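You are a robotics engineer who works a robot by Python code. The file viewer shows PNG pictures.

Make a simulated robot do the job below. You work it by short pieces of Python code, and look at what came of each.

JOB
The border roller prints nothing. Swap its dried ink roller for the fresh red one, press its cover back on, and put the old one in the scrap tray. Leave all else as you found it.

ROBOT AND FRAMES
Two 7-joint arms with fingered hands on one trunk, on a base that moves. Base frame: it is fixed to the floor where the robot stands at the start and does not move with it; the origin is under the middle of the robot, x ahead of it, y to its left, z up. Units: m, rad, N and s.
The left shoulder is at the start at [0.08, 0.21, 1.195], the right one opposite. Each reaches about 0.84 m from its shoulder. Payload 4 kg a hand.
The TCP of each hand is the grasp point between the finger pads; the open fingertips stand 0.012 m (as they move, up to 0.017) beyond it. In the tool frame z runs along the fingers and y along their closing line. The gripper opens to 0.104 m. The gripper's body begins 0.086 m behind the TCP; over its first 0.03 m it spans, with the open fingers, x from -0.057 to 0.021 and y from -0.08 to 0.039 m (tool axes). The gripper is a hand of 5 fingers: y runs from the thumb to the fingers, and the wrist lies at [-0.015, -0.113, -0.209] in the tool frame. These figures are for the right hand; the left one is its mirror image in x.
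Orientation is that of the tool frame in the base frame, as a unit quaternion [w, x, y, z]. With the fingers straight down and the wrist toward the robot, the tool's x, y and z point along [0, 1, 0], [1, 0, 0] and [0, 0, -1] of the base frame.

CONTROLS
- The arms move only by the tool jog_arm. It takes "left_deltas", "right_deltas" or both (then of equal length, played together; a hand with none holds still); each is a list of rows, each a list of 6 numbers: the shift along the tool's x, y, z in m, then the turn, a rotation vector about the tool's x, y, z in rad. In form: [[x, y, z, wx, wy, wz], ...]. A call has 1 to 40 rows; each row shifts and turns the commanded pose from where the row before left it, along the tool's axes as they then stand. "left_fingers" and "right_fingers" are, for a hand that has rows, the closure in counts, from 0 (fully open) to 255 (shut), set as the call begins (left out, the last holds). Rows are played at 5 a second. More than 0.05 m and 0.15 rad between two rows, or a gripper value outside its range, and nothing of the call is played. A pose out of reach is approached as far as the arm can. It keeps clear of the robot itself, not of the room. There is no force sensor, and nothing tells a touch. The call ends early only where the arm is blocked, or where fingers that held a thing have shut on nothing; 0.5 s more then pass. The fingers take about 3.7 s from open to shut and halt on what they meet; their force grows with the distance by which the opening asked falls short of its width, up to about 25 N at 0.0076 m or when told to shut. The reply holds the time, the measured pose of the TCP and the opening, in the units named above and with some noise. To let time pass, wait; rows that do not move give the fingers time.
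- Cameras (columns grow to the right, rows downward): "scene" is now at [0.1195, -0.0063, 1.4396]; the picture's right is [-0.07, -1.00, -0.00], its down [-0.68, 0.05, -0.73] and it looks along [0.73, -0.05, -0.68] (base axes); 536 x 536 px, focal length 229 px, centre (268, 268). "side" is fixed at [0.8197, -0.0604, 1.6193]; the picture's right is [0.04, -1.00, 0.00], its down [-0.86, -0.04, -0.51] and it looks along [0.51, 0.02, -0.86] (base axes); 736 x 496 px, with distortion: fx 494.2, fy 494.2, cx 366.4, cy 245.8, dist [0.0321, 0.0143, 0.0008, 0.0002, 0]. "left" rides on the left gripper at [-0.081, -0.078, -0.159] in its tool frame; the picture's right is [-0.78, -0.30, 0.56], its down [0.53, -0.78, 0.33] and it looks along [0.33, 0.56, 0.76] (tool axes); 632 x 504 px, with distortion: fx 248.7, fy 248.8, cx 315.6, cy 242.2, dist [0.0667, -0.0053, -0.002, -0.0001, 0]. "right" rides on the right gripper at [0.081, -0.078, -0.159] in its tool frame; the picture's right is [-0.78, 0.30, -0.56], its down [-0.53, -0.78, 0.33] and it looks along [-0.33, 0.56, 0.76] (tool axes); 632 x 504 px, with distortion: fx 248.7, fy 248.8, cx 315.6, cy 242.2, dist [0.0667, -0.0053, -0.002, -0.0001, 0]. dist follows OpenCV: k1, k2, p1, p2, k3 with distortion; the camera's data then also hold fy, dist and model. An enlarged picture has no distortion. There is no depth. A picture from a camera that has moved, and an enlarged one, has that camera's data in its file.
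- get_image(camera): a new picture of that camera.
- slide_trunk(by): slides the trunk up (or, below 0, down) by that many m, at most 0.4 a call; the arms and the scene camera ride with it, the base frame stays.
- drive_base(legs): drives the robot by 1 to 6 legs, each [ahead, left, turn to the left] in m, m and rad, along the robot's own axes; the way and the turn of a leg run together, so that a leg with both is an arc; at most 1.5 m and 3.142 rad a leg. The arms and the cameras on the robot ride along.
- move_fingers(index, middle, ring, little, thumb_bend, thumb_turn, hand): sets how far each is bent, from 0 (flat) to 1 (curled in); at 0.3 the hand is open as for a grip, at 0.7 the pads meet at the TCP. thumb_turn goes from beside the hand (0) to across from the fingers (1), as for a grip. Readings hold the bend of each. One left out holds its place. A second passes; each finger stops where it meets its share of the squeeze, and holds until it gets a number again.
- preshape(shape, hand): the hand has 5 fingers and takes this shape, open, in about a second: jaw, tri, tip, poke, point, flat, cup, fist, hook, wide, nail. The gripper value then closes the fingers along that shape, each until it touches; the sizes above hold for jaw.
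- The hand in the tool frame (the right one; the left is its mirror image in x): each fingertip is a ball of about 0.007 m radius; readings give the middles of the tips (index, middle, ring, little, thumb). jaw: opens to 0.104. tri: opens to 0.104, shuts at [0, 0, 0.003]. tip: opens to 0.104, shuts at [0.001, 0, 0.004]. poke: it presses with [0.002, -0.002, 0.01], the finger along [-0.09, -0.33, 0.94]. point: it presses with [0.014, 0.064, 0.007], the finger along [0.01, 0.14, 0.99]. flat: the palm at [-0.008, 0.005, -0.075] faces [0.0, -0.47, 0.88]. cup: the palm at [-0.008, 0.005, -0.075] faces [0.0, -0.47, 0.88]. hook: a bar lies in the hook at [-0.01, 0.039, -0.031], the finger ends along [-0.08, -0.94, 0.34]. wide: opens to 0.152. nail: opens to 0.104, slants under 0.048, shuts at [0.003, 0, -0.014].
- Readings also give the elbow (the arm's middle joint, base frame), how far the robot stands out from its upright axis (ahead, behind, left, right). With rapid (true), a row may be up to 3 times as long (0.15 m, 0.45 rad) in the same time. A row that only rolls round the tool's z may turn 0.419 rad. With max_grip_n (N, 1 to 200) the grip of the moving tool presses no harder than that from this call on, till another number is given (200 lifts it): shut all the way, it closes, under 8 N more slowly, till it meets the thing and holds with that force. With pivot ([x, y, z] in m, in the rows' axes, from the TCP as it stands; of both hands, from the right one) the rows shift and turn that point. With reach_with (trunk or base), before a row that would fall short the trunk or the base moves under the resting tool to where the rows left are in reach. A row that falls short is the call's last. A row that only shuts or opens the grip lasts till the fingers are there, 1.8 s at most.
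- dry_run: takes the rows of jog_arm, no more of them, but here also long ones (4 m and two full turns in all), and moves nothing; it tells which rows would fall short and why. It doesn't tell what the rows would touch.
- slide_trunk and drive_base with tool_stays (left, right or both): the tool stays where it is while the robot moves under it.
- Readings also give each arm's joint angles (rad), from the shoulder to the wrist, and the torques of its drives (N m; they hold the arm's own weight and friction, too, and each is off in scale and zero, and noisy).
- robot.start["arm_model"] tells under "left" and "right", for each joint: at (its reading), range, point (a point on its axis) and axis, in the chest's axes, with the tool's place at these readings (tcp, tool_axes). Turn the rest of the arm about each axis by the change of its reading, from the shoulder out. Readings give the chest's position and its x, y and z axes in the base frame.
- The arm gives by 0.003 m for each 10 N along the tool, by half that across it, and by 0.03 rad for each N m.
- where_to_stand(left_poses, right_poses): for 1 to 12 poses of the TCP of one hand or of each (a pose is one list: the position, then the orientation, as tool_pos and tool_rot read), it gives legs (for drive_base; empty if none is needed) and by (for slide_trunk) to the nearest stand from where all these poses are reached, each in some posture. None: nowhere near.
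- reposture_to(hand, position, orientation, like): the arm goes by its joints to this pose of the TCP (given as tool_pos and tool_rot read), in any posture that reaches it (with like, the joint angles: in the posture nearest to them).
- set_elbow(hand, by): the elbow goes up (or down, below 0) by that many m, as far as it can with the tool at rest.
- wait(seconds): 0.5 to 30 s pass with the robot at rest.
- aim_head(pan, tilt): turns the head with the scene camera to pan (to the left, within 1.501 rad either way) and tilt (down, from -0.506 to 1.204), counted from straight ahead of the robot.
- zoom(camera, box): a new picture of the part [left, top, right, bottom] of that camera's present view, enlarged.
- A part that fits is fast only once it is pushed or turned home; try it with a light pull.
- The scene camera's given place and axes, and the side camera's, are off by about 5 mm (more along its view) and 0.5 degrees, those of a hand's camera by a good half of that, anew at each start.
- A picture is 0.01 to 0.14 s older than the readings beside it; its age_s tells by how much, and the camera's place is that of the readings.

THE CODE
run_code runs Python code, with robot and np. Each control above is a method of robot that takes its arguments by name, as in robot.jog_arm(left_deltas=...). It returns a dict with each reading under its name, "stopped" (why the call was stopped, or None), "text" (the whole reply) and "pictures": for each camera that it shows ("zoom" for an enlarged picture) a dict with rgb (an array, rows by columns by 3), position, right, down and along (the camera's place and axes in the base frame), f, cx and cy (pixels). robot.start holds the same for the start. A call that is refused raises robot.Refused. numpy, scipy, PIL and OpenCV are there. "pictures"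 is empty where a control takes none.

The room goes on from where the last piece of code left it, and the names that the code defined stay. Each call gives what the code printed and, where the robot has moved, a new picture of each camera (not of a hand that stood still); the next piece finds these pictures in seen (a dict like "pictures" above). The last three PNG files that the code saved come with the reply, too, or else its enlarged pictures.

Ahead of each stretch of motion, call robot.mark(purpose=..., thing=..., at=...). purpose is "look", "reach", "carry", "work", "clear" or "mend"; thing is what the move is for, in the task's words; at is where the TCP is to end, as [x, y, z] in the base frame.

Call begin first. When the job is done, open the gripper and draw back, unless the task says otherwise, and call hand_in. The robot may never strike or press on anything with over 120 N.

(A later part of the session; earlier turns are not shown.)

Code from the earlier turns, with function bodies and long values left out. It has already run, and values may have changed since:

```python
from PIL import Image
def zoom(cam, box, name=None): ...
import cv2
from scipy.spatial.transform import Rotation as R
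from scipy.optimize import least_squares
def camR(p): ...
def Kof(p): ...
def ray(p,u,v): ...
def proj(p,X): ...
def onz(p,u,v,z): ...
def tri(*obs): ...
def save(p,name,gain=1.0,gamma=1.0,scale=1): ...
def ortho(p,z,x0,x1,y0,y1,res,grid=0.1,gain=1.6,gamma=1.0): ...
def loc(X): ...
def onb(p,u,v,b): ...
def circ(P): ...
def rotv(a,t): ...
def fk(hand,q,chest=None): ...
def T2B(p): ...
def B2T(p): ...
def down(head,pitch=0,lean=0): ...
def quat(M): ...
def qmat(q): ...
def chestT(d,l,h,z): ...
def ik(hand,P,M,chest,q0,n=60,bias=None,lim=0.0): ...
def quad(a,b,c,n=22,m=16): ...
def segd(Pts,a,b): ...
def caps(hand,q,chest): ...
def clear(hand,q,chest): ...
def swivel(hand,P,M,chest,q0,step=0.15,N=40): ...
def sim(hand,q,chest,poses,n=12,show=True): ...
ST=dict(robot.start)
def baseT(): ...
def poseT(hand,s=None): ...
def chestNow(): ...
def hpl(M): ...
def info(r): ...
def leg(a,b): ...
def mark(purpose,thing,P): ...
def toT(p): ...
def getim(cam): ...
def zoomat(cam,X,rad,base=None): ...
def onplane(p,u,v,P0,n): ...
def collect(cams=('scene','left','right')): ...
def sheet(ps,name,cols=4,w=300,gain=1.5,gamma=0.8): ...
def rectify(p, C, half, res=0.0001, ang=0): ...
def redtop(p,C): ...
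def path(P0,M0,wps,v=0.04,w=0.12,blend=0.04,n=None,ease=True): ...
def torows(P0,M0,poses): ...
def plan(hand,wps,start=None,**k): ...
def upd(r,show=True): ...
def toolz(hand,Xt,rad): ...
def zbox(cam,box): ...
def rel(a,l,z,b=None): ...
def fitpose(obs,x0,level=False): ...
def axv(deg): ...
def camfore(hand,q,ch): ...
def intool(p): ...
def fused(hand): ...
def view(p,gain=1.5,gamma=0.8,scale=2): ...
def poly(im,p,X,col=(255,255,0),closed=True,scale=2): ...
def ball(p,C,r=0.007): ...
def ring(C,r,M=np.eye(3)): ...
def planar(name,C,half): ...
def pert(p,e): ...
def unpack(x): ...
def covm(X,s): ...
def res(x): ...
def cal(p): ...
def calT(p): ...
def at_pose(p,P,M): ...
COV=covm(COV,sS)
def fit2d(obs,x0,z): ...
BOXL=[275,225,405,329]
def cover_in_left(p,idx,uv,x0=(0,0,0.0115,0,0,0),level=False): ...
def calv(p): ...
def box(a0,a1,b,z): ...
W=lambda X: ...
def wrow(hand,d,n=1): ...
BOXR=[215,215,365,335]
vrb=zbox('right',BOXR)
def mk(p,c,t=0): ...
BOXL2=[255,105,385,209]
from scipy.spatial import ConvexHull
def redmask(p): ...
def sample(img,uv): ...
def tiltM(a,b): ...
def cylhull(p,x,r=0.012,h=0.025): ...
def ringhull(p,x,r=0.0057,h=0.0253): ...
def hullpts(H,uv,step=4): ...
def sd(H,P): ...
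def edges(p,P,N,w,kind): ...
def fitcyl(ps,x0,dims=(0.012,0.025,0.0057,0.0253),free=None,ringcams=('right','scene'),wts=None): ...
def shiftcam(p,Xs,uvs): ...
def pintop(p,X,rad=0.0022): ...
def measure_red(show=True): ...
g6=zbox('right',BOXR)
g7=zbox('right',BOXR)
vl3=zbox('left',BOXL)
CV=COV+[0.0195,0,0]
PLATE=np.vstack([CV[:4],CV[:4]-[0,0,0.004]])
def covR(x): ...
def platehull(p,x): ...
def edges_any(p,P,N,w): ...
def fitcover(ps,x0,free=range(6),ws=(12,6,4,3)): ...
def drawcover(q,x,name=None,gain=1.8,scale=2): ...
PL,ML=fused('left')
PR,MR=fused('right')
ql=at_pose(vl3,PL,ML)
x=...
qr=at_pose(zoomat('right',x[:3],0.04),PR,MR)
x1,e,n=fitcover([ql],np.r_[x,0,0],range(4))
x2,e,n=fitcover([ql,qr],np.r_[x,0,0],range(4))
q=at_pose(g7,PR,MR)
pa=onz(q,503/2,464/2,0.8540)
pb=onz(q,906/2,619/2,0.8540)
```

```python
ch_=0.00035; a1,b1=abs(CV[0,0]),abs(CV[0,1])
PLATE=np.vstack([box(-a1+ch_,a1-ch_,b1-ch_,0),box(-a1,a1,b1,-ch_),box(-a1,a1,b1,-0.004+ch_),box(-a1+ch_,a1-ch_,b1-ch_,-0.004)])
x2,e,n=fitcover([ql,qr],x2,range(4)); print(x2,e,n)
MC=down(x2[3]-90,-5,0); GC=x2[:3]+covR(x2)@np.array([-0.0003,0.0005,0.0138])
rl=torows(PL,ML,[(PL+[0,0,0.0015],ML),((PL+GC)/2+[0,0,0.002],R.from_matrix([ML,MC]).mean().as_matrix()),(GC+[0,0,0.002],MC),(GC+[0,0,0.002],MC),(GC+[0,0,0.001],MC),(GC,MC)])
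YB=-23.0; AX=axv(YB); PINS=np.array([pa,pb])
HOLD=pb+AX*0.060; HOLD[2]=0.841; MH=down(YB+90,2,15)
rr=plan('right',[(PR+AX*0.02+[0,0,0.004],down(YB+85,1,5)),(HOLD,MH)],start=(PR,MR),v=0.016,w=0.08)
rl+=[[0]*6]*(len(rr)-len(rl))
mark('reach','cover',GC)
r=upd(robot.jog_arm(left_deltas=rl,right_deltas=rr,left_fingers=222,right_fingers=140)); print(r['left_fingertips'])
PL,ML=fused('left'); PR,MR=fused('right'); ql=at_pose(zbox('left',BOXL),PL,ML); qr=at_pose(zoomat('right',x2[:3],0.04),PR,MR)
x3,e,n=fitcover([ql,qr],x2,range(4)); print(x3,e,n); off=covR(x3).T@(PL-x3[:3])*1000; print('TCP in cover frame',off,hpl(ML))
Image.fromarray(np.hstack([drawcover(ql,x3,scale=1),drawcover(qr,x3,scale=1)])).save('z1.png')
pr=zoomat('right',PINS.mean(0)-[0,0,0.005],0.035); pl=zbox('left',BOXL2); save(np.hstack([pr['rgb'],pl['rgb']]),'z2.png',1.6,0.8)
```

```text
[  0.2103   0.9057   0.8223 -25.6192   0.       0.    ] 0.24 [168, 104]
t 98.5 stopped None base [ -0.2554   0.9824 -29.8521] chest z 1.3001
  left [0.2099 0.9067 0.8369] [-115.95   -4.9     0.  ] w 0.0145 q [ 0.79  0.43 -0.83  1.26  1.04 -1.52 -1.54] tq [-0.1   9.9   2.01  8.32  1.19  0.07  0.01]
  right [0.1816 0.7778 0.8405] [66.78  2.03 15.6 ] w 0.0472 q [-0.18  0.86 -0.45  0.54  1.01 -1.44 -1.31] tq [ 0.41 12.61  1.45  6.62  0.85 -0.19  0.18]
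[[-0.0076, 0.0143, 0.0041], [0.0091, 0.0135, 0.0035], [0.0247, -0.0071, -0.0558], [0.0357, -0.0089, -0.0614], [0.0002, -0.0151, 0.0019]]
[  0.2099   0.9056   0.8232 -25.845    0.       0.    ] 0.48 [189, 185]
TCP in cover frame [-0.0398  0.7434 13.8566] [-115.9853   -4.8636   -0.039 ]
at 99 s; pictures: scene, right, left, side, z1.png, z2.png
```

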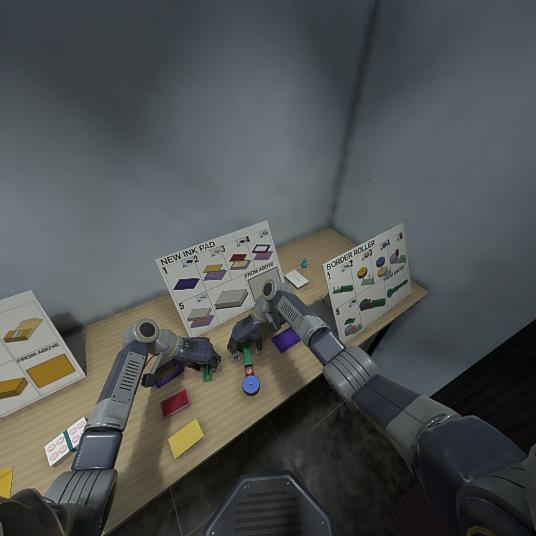

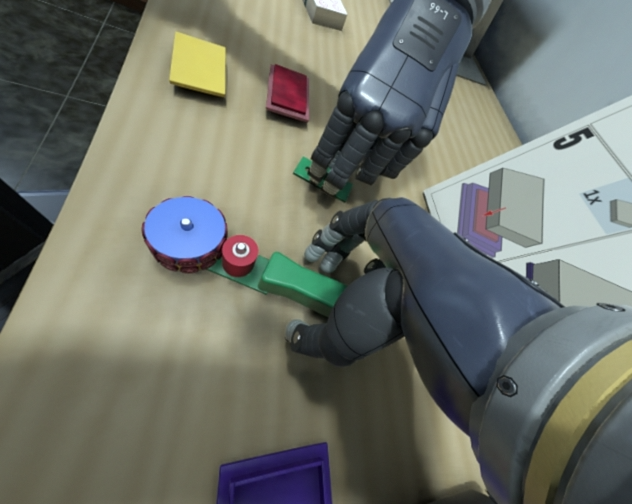

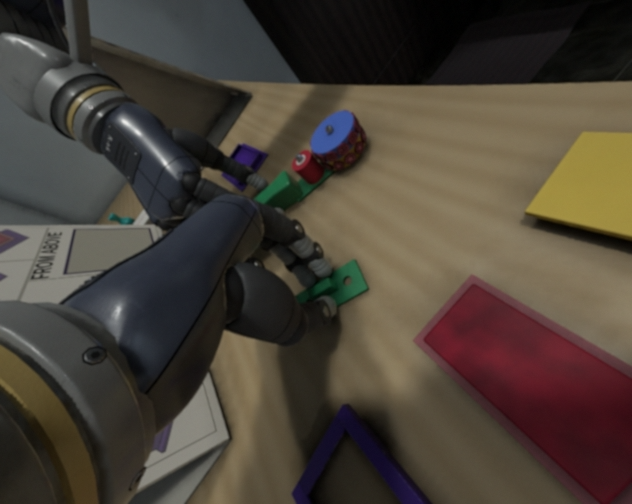

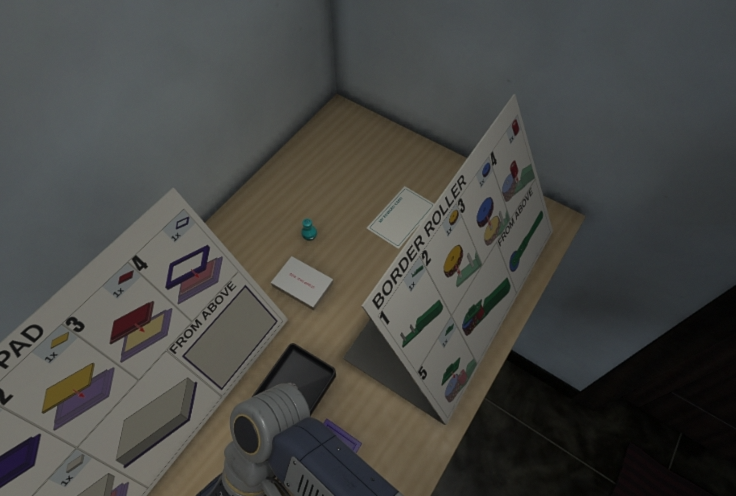

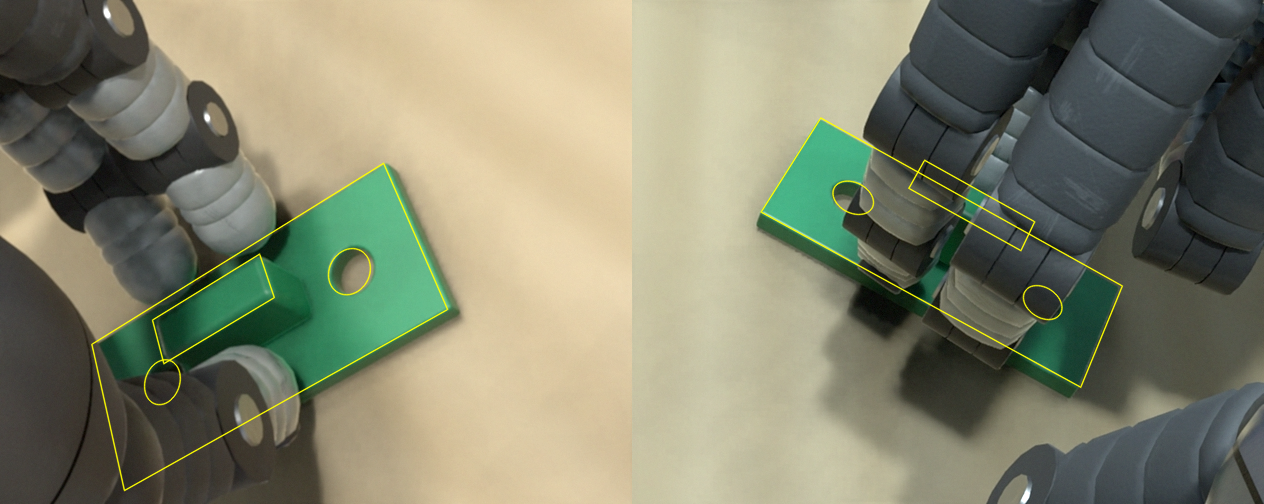

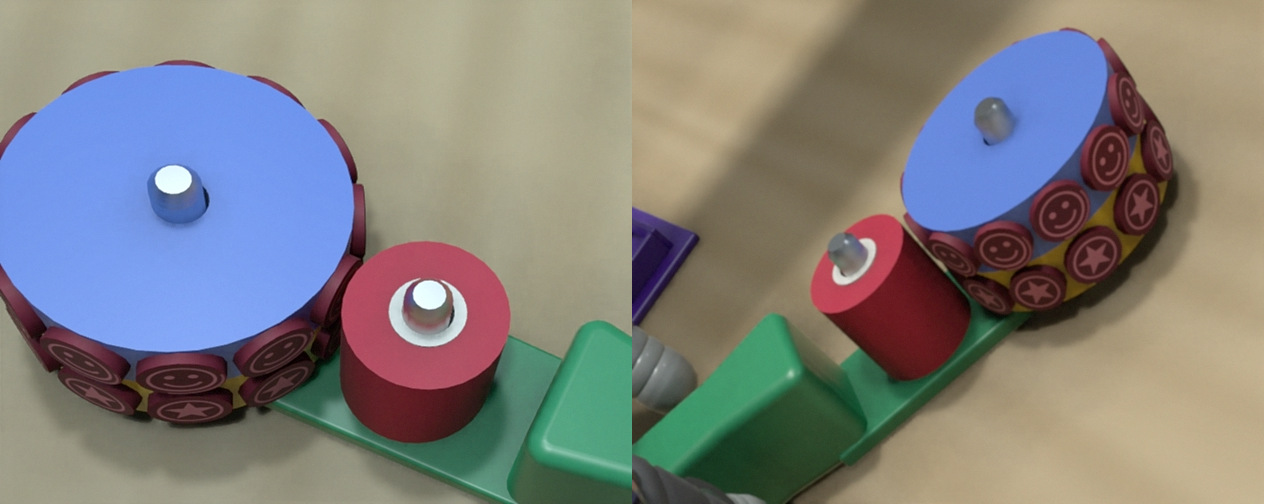

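```python
qpr=at_pose(pr,PR,MR); qpl=at_pose(pl,PL,ML)
uvR=[pintop(qpr,X) for X in PINS]; uvL=[pintop(qpl,X) for X in PINS]; print(uvR,uvL)
T_=[tri((qpr,*uvR[i]),(qpl,*uvL[i])) for i in (0,1)]; print(T_)
zp=np.mean([t[0][2] for t in T_]); PINS=np.array([onz(qpr,*uvR[i],zp) for i in (0,1)]); YB=np.degrees(np.arctan2(*(PINS[1]-PINS[0])[1::-1])); print(PINS,YB,np.linalg.norm(PINS[1]-PINS[0]))
RPOSE=(PR.copy(),MR.copy())
r=upd(robot.jog_arm(left_deltas=[[0]*6]*5,left_fingers=255,max_grip_n=12)); print(r['left_fingertips'])
c0=zbox('left',BOXL)
if r['left_gripper_width']<0.0105:
    mark('carry','cover',PINS.mean(0)+[0,0,0.013])
    PL,ML=fused('left')
    r=upd(robot.jog_arm(left_deltas=plan('left',[(PL+[0,0,0.02],ML),(PL+[-0.04,-0.02,0.047],ML)],start=(PL,ML),v=0.016))); print(r['left_fingertips'])
    P2,M2=fused('left'); xg=x3.copy(); xg[:3]+=P2-PL; PL,ML=P2,M2
    c1=zbox('left',BOXL); ql=at_pose(c1,PL,ML); qr=at_pose(zoomat('right',xg[:3],0.04),*RPOSE)
    x4,e,n=fitcover([ql,qr],xg,ws=(20,12,6,4,3)); print(x4,e,n,'TCP in cover frame',covR(x4).T@(PL-x4[:3])*1000,hpl(ML))
    Image.fromarray(np.hstack([drawcover(ql,x4,scale=1),drawcover(qr,x4,scale=1)])).save('z1.png')
    save(np.hstack([c0['rgb'],c1['rgb']]),'z2.png',1.8,0.8)
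else: save(c0,'z1.png',1.8,0.8,2)
```

```text
[array([173.0243, 179.1492]), array([429.0253, 294.3773])] [array([351.6056, 106.2224]), array([204.17  , 241.7363])]
[(array([0.0908, 0.8173, 0.8552]), [0.0002, 0.0002]), (array([0.1264, 0.8022, 0.8551]), [0.0002, 0.0002])]
[[0.091  0.8172 0.8551]
 [0.1266 0.8021 0.8551]] -22.975759201848245 0.03870116132425368
t 100.4 stopped None base [ -0.2554   0.9824 -29.8521] chest z 1.3001
  left [0.2098 0.9068 0.8374] [-115.94   -4.86   -0.11] w 0.0052 q [ 0.79  0.43 -0.83  1.26  1.04 -1.52 -1.54] tq [-0.15  9.12  1.61  7.5   1.01  0.04  0.  ]
  right [0.1817 0.7776 0.8408] [66.67  2.04 15.24] w 0.0472 q [-0.17  0.85 -0.45  0.54  1.01 -1.44 -1.31] tq [ 0.25 13.5   1.35  6.31  0.83 -0.24  0.08]
[[-0.0079, 0.0096, 0.0027], [0.0078, 0.0099, 0.0034], [0.0257, -0.0066, -0.0635], [0.0369, -0.0059, -0.0684], [-0.0002, -0.0078, 0.0026]]
t 102.1 stopped None base [ -0.2554   0.9824 -29.8521] chest z 1.3001
  left [0.1718 0.8869 0.8844] [-115.94   -4.76   -0.07] w 0.0046 q [ 0.8   0.35 -0.85  1.51  0.98 -1.61 -1.36] tq [-0.1   8.63  1.37  7.34  1.2   0.2   0.06]
  right [0.1815 0.7775 0.8408] [66.67  2.01 15.35] w 0.0472 q [-0.17  0.85 -0.45  0.54  1.01 -1.44 -1.31] tq [ 0.05 13.66  1.07  6.12  0.82 -0.27  0.09]
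[[-0.0079, 0.0096, 0.0027], [0.0078, 0.0099, 0.0034], [0.0251, -0.0038, -0.0667], [0.0373, -0.0061, -0.0699], [-0.0002, -0.0078, 0.0026]]
[  0.1703   0.8836   0.8703 -26.044    0.7275  -3.7698] 0.26 [172, 260] TCP in cover frame [-0.4941  1.87   13.9969] [-115.9988   -4.7614    0.0013]
at 102 s; pictures: scene, left, side, z1.png, z2.png
```

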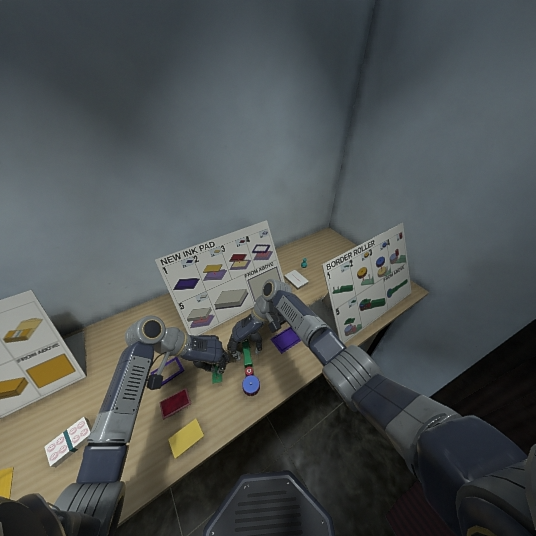

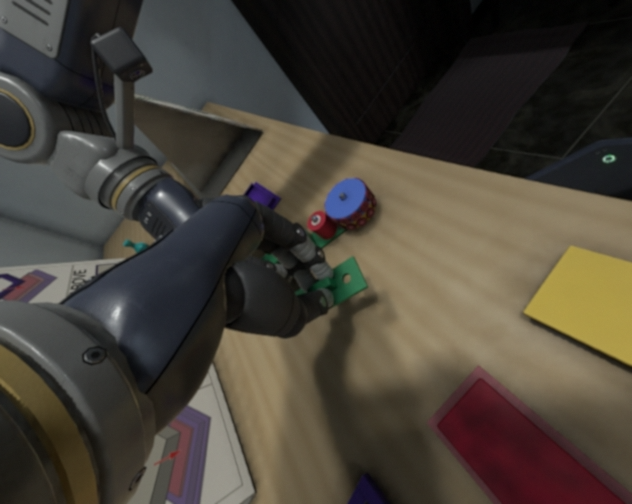

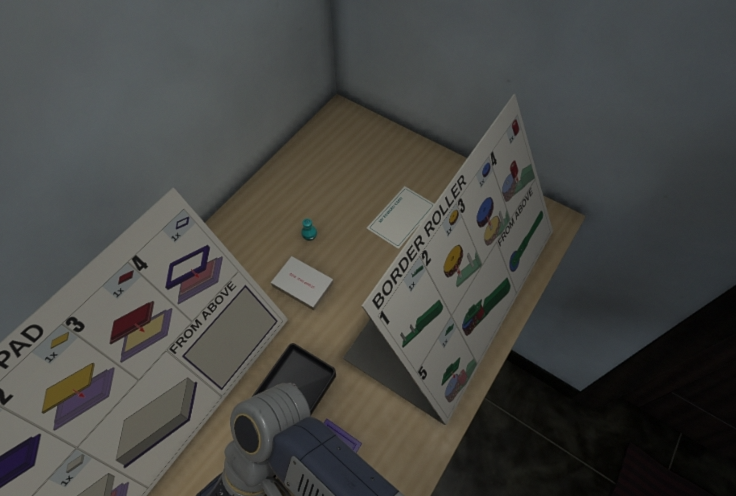

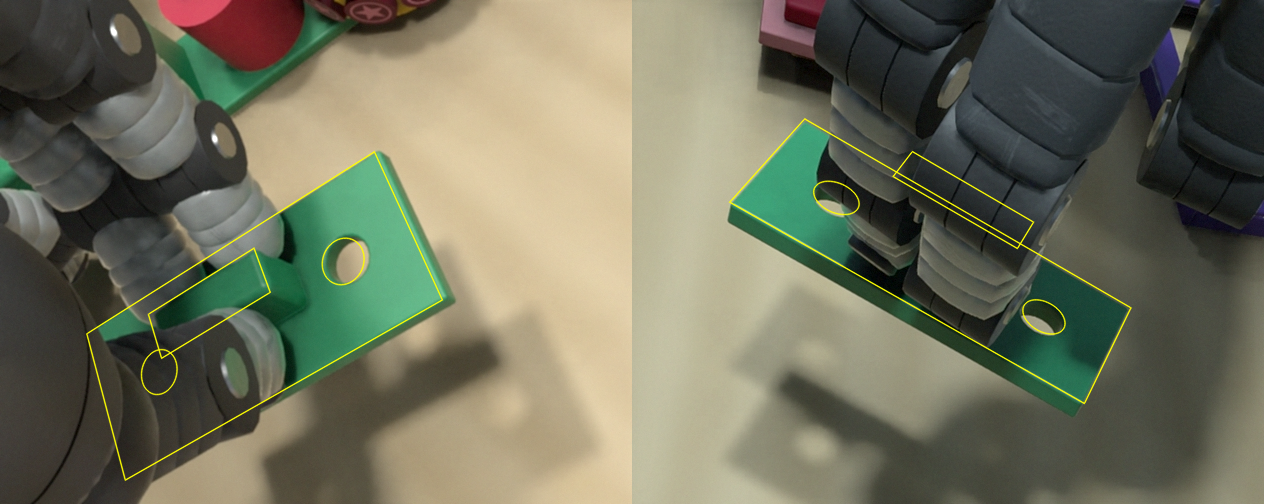

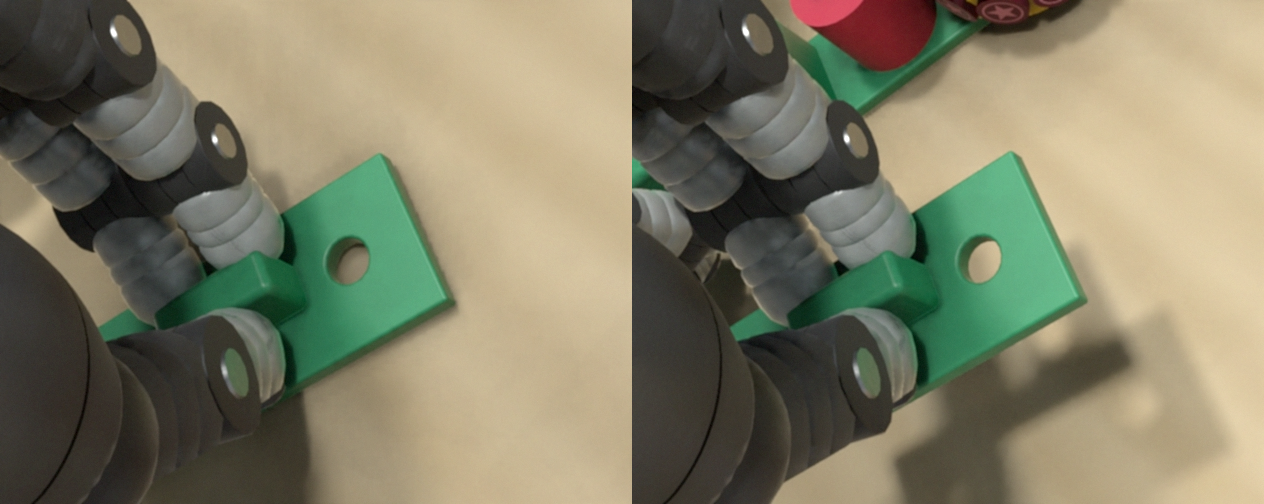

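```python
def anchored(cam,X,rad,pose=None,pins=(0,1),box_=None):
    f=(lambda p: at_pose(p,*pose)) if pose is not None else cal
    qp=f(zoomat(cam,PINS[list(pins)].mean(0),0.035)); _,d=shiftcam(qp,PINS[list(pins)],[pintop(qp,PINS[i]) for i in pins])
    q=f(zbox(cam,box_) if box_ else zoomat(cam,X,rad)); q['position']=q['position']+d; print(cam,'shift',d*1000); return q,d
qr,dR=anchored('right',x4[:3],0.04,RPOSE); ql,dL=anchored('left',x4[:3],0.04,(PL,ML),box_=BOXL); qs,dS=anchored('scene',x4[:3],0.04)
for ps in ([qr],[qr,qs],[qr,ql],[qr,ql,qs]):
    x5,e,n=fitcover(ps,x4); print(x5,e,n)
drawcover(ql,x5,'z1.png'); drawcover(qr,x5,'z2.png'); drawcover(qs,x5,'z3.png')
```

```text
right shift [ 0.0497 -0.0189 -0.0122]
left shift [ 0.7677  0.1557 -0.2985]
scene shift [-0.0202 -0.781   0.1177]
[  0.1705   0.8839   0.87   -25.9734   0.849   -3.6336] 0.21 [259]
[  0.1705   0.8841   0.8698 -25.9407   0.8994  -3.5408] 0.24 [258, 65]
[  0.1704   0.884    0.8699 -25.9704   0.8083  -3.634 ] 0.24 [257, 187]
[  0.1704   0.884    0.8699 -25.9703   0.795   -3.6505] 0.24 [257, 188, 65]
at 102 s; pictures: z1.png, z2.png, z3.png
```

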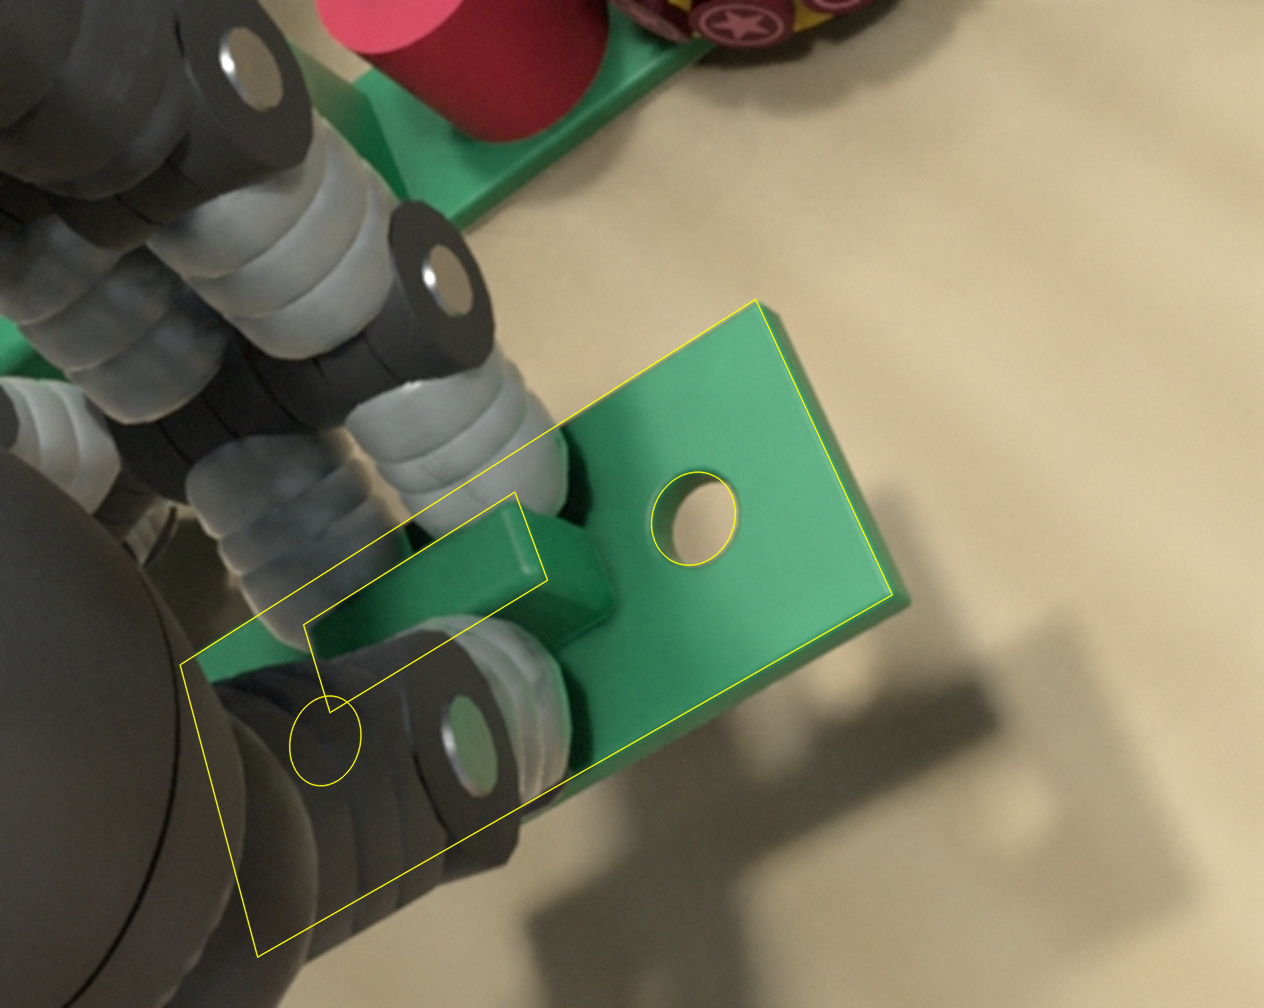

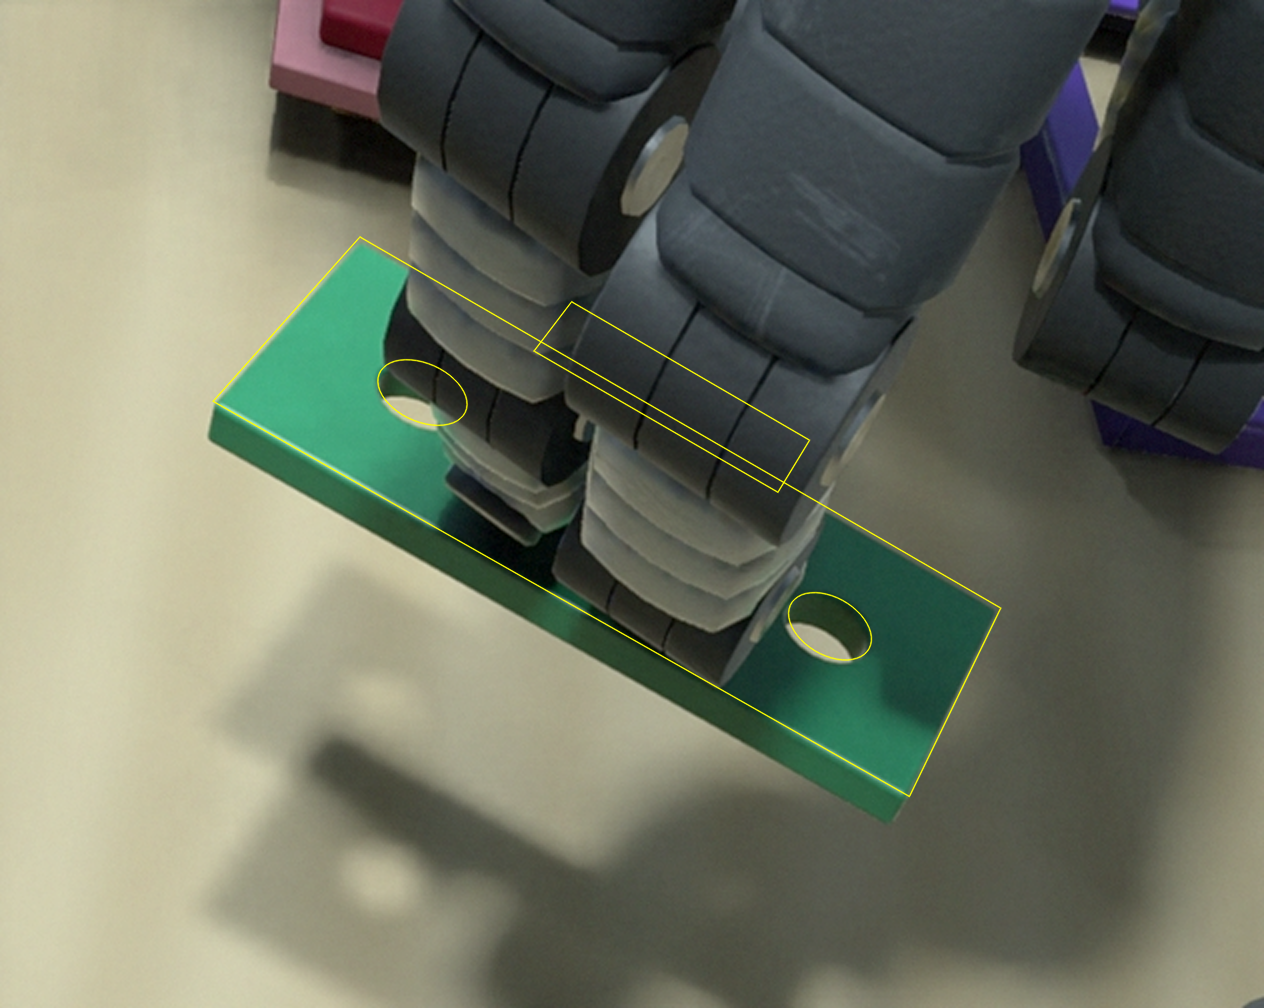

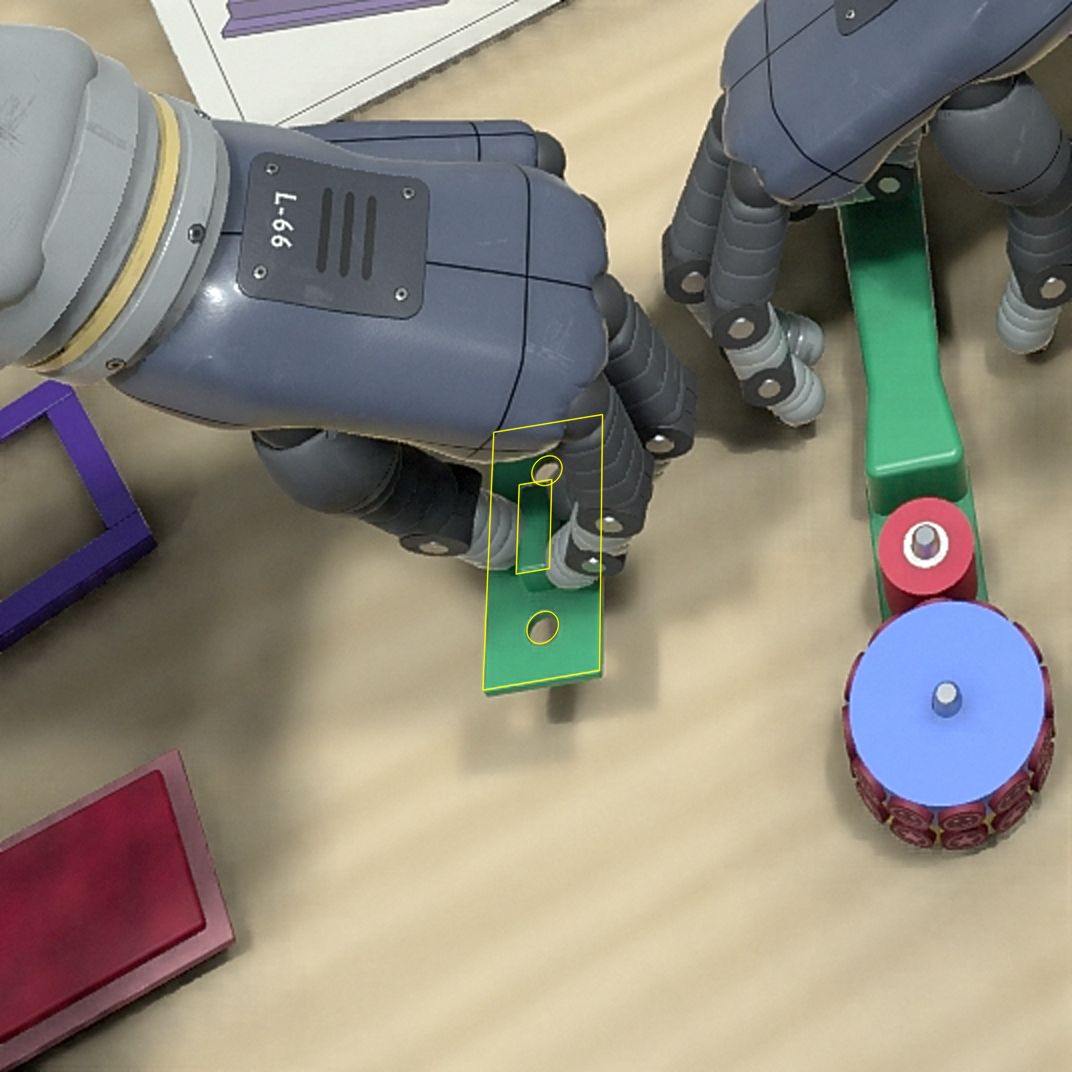

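```python
def circhull(p,w): uv=proj(p,ring(w[:3],w[3])[:-1]); t=np.linspace(0,2*np.pi,180,endpoint=False)[:,None]; uv=proj(p,w[:3]+w[3]*np.c_[np.cos(t),np.sin(t),0*t]); return ConvexHull(uv),uv
def fitwheel(ps,w0,free):
    y=np.array(w0,float); free=list(free)
    for w in (14,7,4,3):
        data=[(p,edges(p,*hullpts(*circhull(p,y),3),w,'blue')) for p in ps]
        def f(z):
            yy=y.copy(); yy[free]=z; return np.concatenate([sd(circhull(p,yy)[0],P) for p,P in data if len(P)])
        s=least_squares(f,y[free],x_scale=1e-3,loss='cauchy',f_scale=w/8.); y[free]=s.x
    return y,round(float(np.median(np.abs(s.fun))),2),[len(d[1]) for d in data]
def sh(q,d): q=dict(q); q['position']=q['position']+d; return q
W0=np.r_[PINS[0]-[0,0,0.0055],0.0242]
ws=[sh(at_pose(zoomat('right',W0[:3],0.035),*RPOSE),dR),sh(at_pose(zoomat('left',W0[:3],0.035),PL,ML),dL),sh(cal(zoomat('scene',W0[:3],0.035)),dS)]
WH,e,n=fitwheel(ws,W0,range(4)); print(WH,e,n,(WH[:3]-PINS[0])*1000)
PLc=PL+dL; INH=(ML.T@(x5[:3]-PLc),ML.T@covR(x5))   # cover in the left tool frame
MS=rotv([0,0,1],np.radians(YB))@INH[1].T; CEN=PINS.mean(0)
def tcpfor(c): return c-MS@INH[0]
BX=axv(YB+90); AX=axv(YB)
wp=[(tcpfor(CEN+BX*0.075+[0,0,0.016]),MS),(tcpfor(CEN+BX*0.004+[0,0,0.015]),MS),(tcpfor(CEN+[0,0,0.008]),MS)]
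print(hpl(MS),wp[-1][0])
r=upd(robot.jog_arm(left_deltas=plan('left',wp,start=(PLc,ML),v=0.016,blend=0.012)))
def measure_cover(free=(0,1,2,3),draw=True):
    PL,ML=fused('left'); ql=at_pose(zbox('left',[280,225,410,329]),PL,ML); qs=sh(cal(zbox('scene',[222,350,282,410])),dS); qr=sh(at_pose(zoomat('right',PINS[1],0.025),*RPOSE),dR)
    c=PL+ML@INH[0]; x0=np.r_[c,R.from_matrix(ML@INH[1]).as_euler('ZYX',degrees=True)]
    print('by the hand: off mm',np.round([(c-CEN)@AX,(c-CEN)@BX,(c-CEN)[2]],5)*1000,x0[3:]-[YB,0,0])
    out=[]
    for q in (ql,qs):
        w,e,n=fitwheel([q],WH,[0,1]); print('  wheel',q['cam'],(w-WH)[:2]*1000,e,n); out.append(sh(q,(WH-w)[:3]))
    out.append(qr)
    for ps in (out[:2],out):
        x,e,n=fitcover(ps,x0,free,ws=(16,8,4,3)); d=x[:3]-CEN; print('fit: off mm',np.array([d@AX,d@BX,d[2]])*1000,x[3:]-[YB,0,0],e,n)
    if draw:
        for i,q in enumerate(out):
            im=drawcover(q,x)
            for X in PINS: poly(im,q,ring(X,0.0022),(0,255,255))
            poly(im,q,ring(WH[:3],WH[3]),(255,255,255)); Image.fromarray(im).save('z%d.png'%(i+1))
    return x,out
xc,outc=measure_cover()
```

```text
[0.0913 0.8171 0.8492 0.0238] 0.25 [324, 249, 105] [ 0.3164 -0.0895 -5.9206]
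[-113.0702   -1.11      0.793 ] [0.1097 0.8114 0.8772]
t 104.6 stopped None base [ -0.2554   0.9824 -29.8521] chest z 1.3001
  left [0.1101 0.8116 0.8747] [-113.23   -0.9     0.56] w 0.0044 q [ 0.61  0.3  -0.98  1.59  0.82 -1.4  -1.06] tq [-0.08  6.81  2.02  8.81  1.01  0.42 -0.05]
  right [0.1815 0.7774 0.8408] [66.67  2.01 15.35] w 0.0472 q [-0.17  0.85 -0.45  0.54  1.01 -1.44 -1.31] tq [-0.09 13.61  1.32  5.99  0.82 -0.25  0.12]
by the hand: off mm [0.15 0.06 5.85] [-0.1068  0.1373  0.1569]
  wheel left [-0.0883  0.6075] 0.27 [209]
  wheel scene [-0.1151 -0.0968] 0.24 [121]
fit: off mm [ 1.0903 -0.0786  6.3923] [0.8081 0.1373 0.1569] 0.27 [165, 87]
fit: off mm [ 1.2014 -0.2501  5.9875] [0.6227 0.1373 0.1569] 0.27 [166, 87, 64]
at 105 s; pictures: scene, left, side, z1.png, z2.png, z3.png
```

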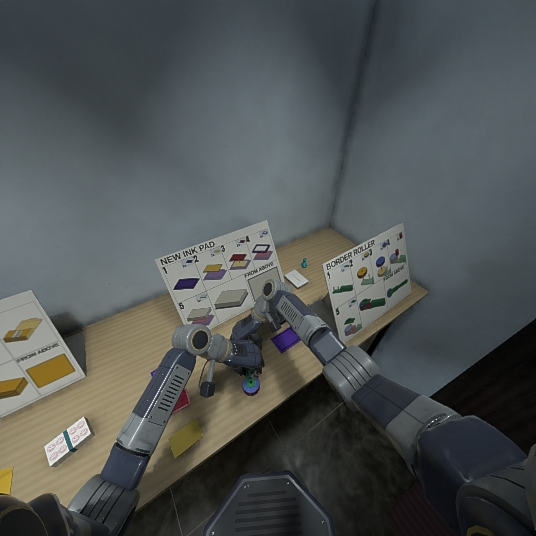

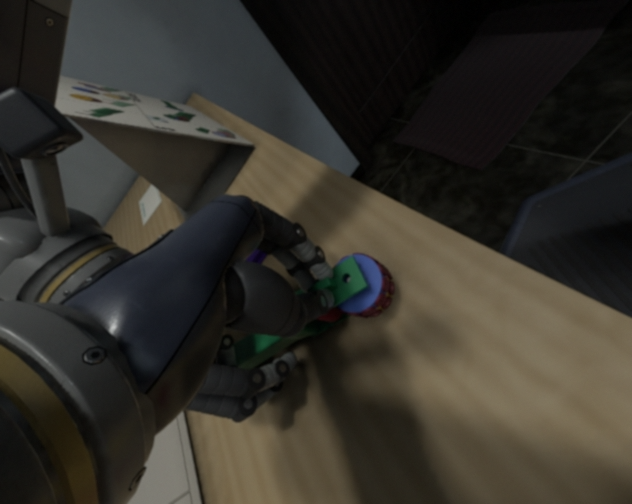

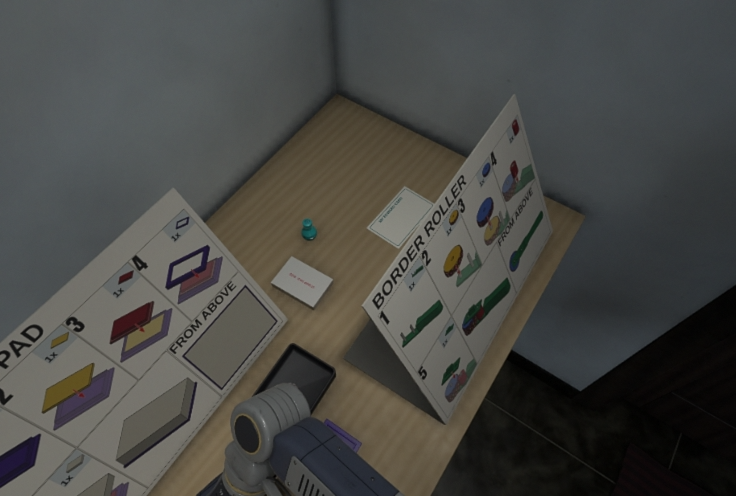

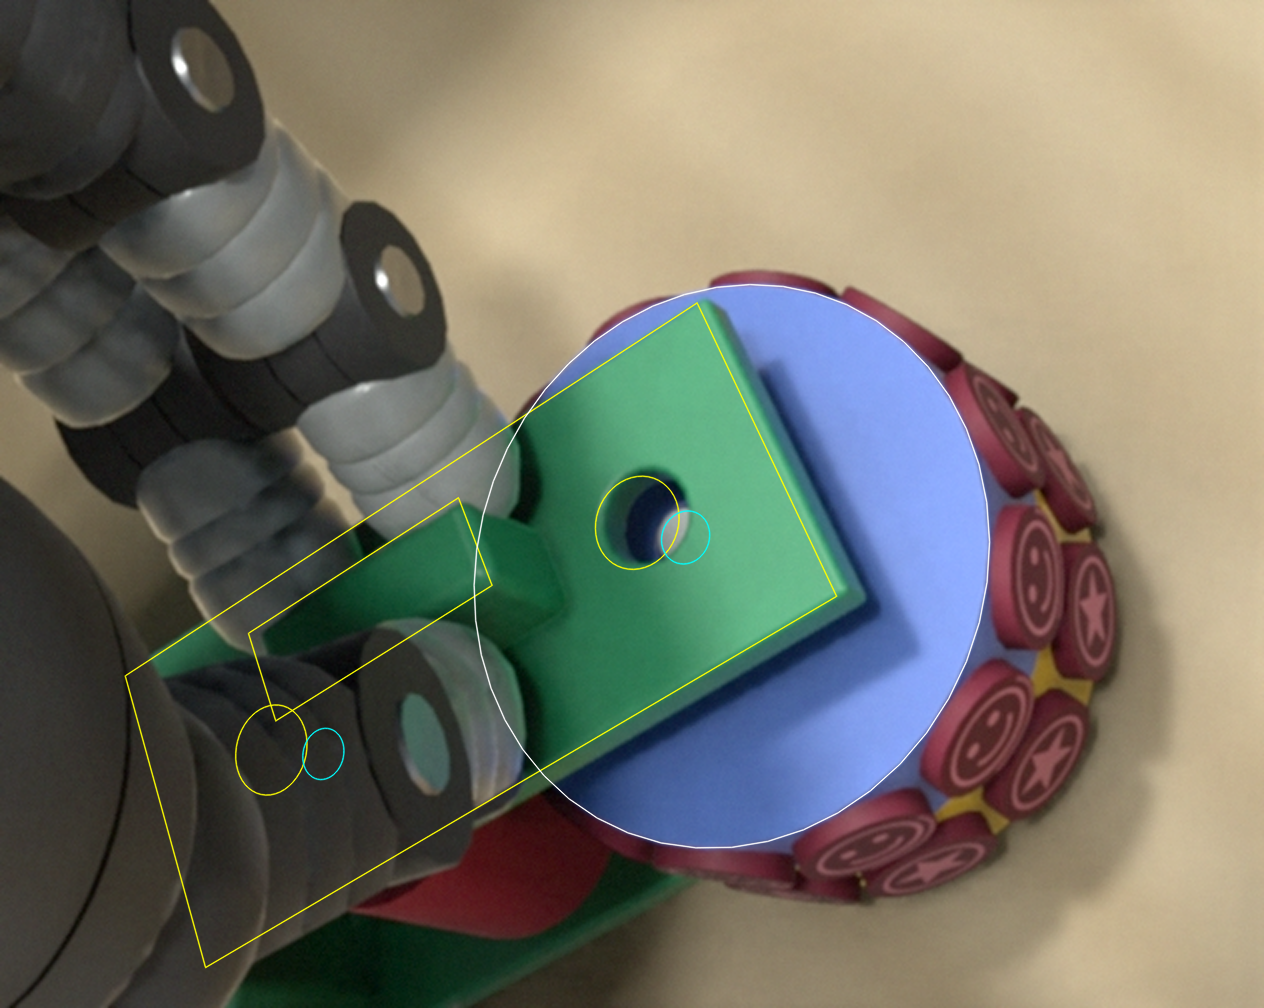

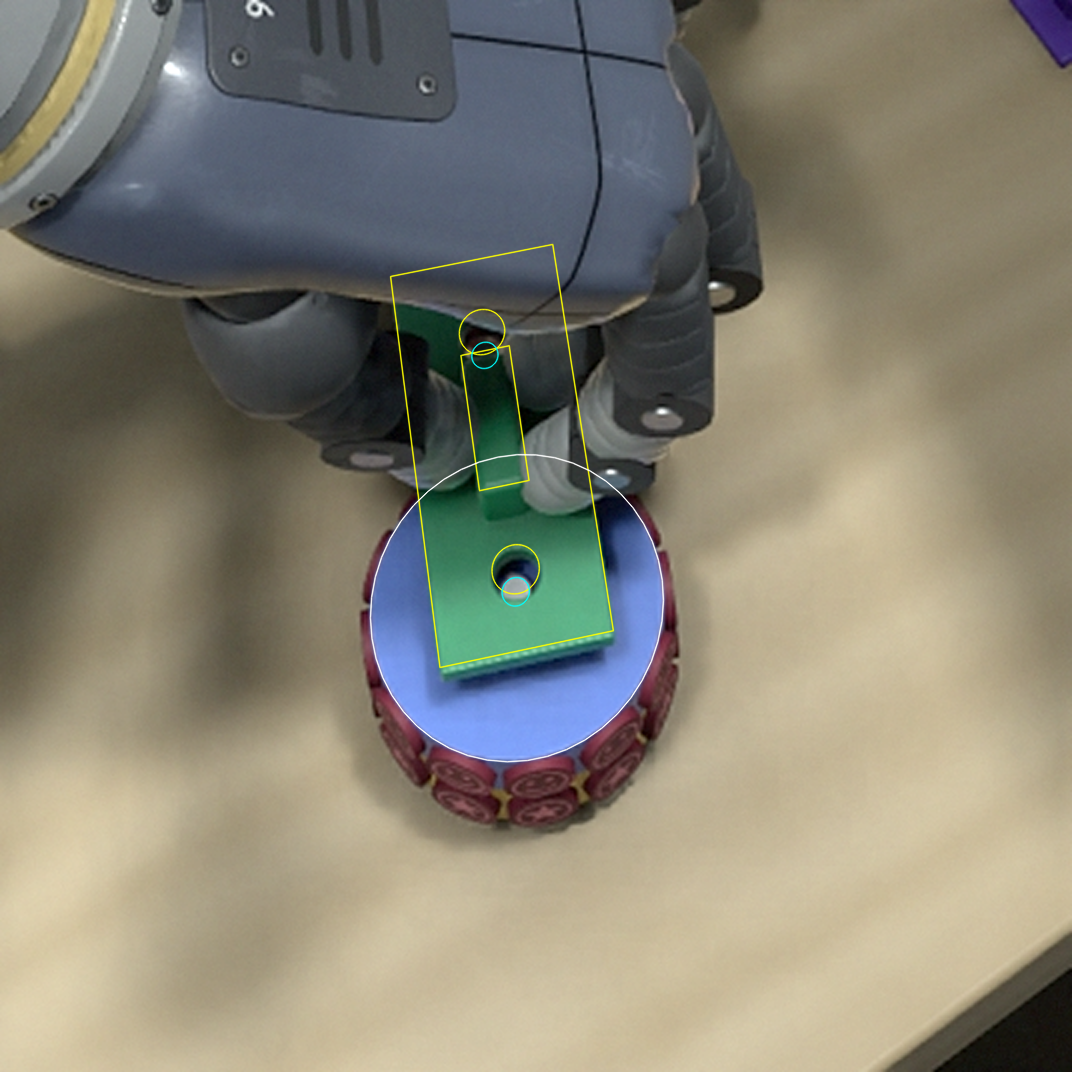

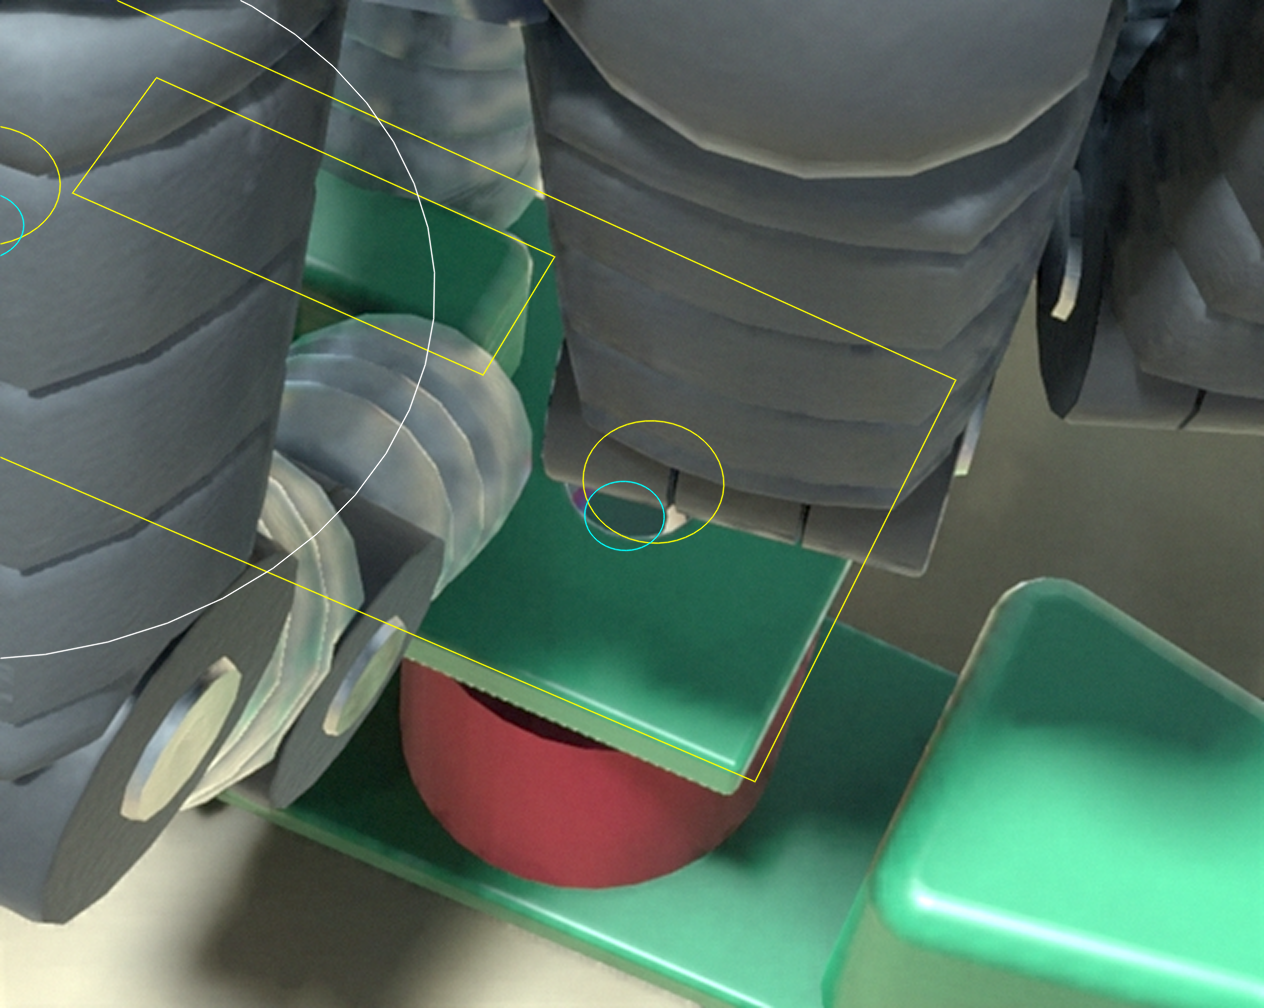

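```python
def force(hand,ref,s=None):
    s=s or ST; p,M,pts,axs=fk(hand,s[hand+'_joint angles'],chestNow()); J=np.cross(axs,p-pts)
    dt=np.array(s[hand+'_joint torques'])-ref; w=1/np.array([.35,.4,.3,.3,.1,.1,.06]); return np.linalg.lstsq(J*w[:,None],dt*w,rcond=None)[0]   # force of the hand on the thing
TQ0=np.array(ST['left_joint torques'])
mark('work','cover',tcpfor(CEN-[0,0,0.0014]))
r=upd(robot.jog_arm(left_deltas=wrow('left',[0,0,-0.0075],5))); print(r['left_fingertips'],'force',force('left',TQ0))
xc,outc=measure_cover(draw=False)
for i,q in enumerate(outc): save(q,'z%d.png'%(i+1),1.8,0.8,2)
```

```text
t 105.9 stopped None base [ -0.2554   0.9824 -29.8521] chest z 1.3001
  left [0.1095 0.8119 0.8692] [-113.12   -1.11    0.85] w 0.0054 q [ 0.61  0.28 -0.98  1.58  0.81 -1.4  -1.07] tq [-0.3   6.7   1.47  8.84  0.87  0.27  0.02]
  right [0.1815 0.7774 0.8408] [66.67  2.01 15.35] w 0.0472 q [-0.17  0.85 -0.45  0.54  1.01 -1.44 -1.31] tq [ 0.36 13.32  1.24  5.79  0.84 -0.26  0.15]
[[-0.0079, 0.0096, 0.0027], [0.0083, 0.0085, 0.0027], [0.0251, -0.0038, -0.0667], [0.0373, -0.0061, -0.0699], [-0.0002, -0.0078, 0.0026]] force [-0.4116  0.4053 -0.642 ]
by the hand: off mm [-0.02  0.05 -0.65] [-0.0246  0.0036  0.0254]
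  wheel left [0.4878 0.4026] 0.47 [211]
  wheel scene [-0.24   -0.3646] 0.24 [117]
fit: off mm [0.4743 0.278  0.6795] [0.6893 0.0036 0.0254] 0.28 [170, 88]
fit: off mm [0.5388 0.1849 0.478 ] [0.6458 0.0036 0.0254] 0.33 [170, 88, 59]
at 106 s; pictures: scene, left, side, z1.png, z2.png, z3.png
```

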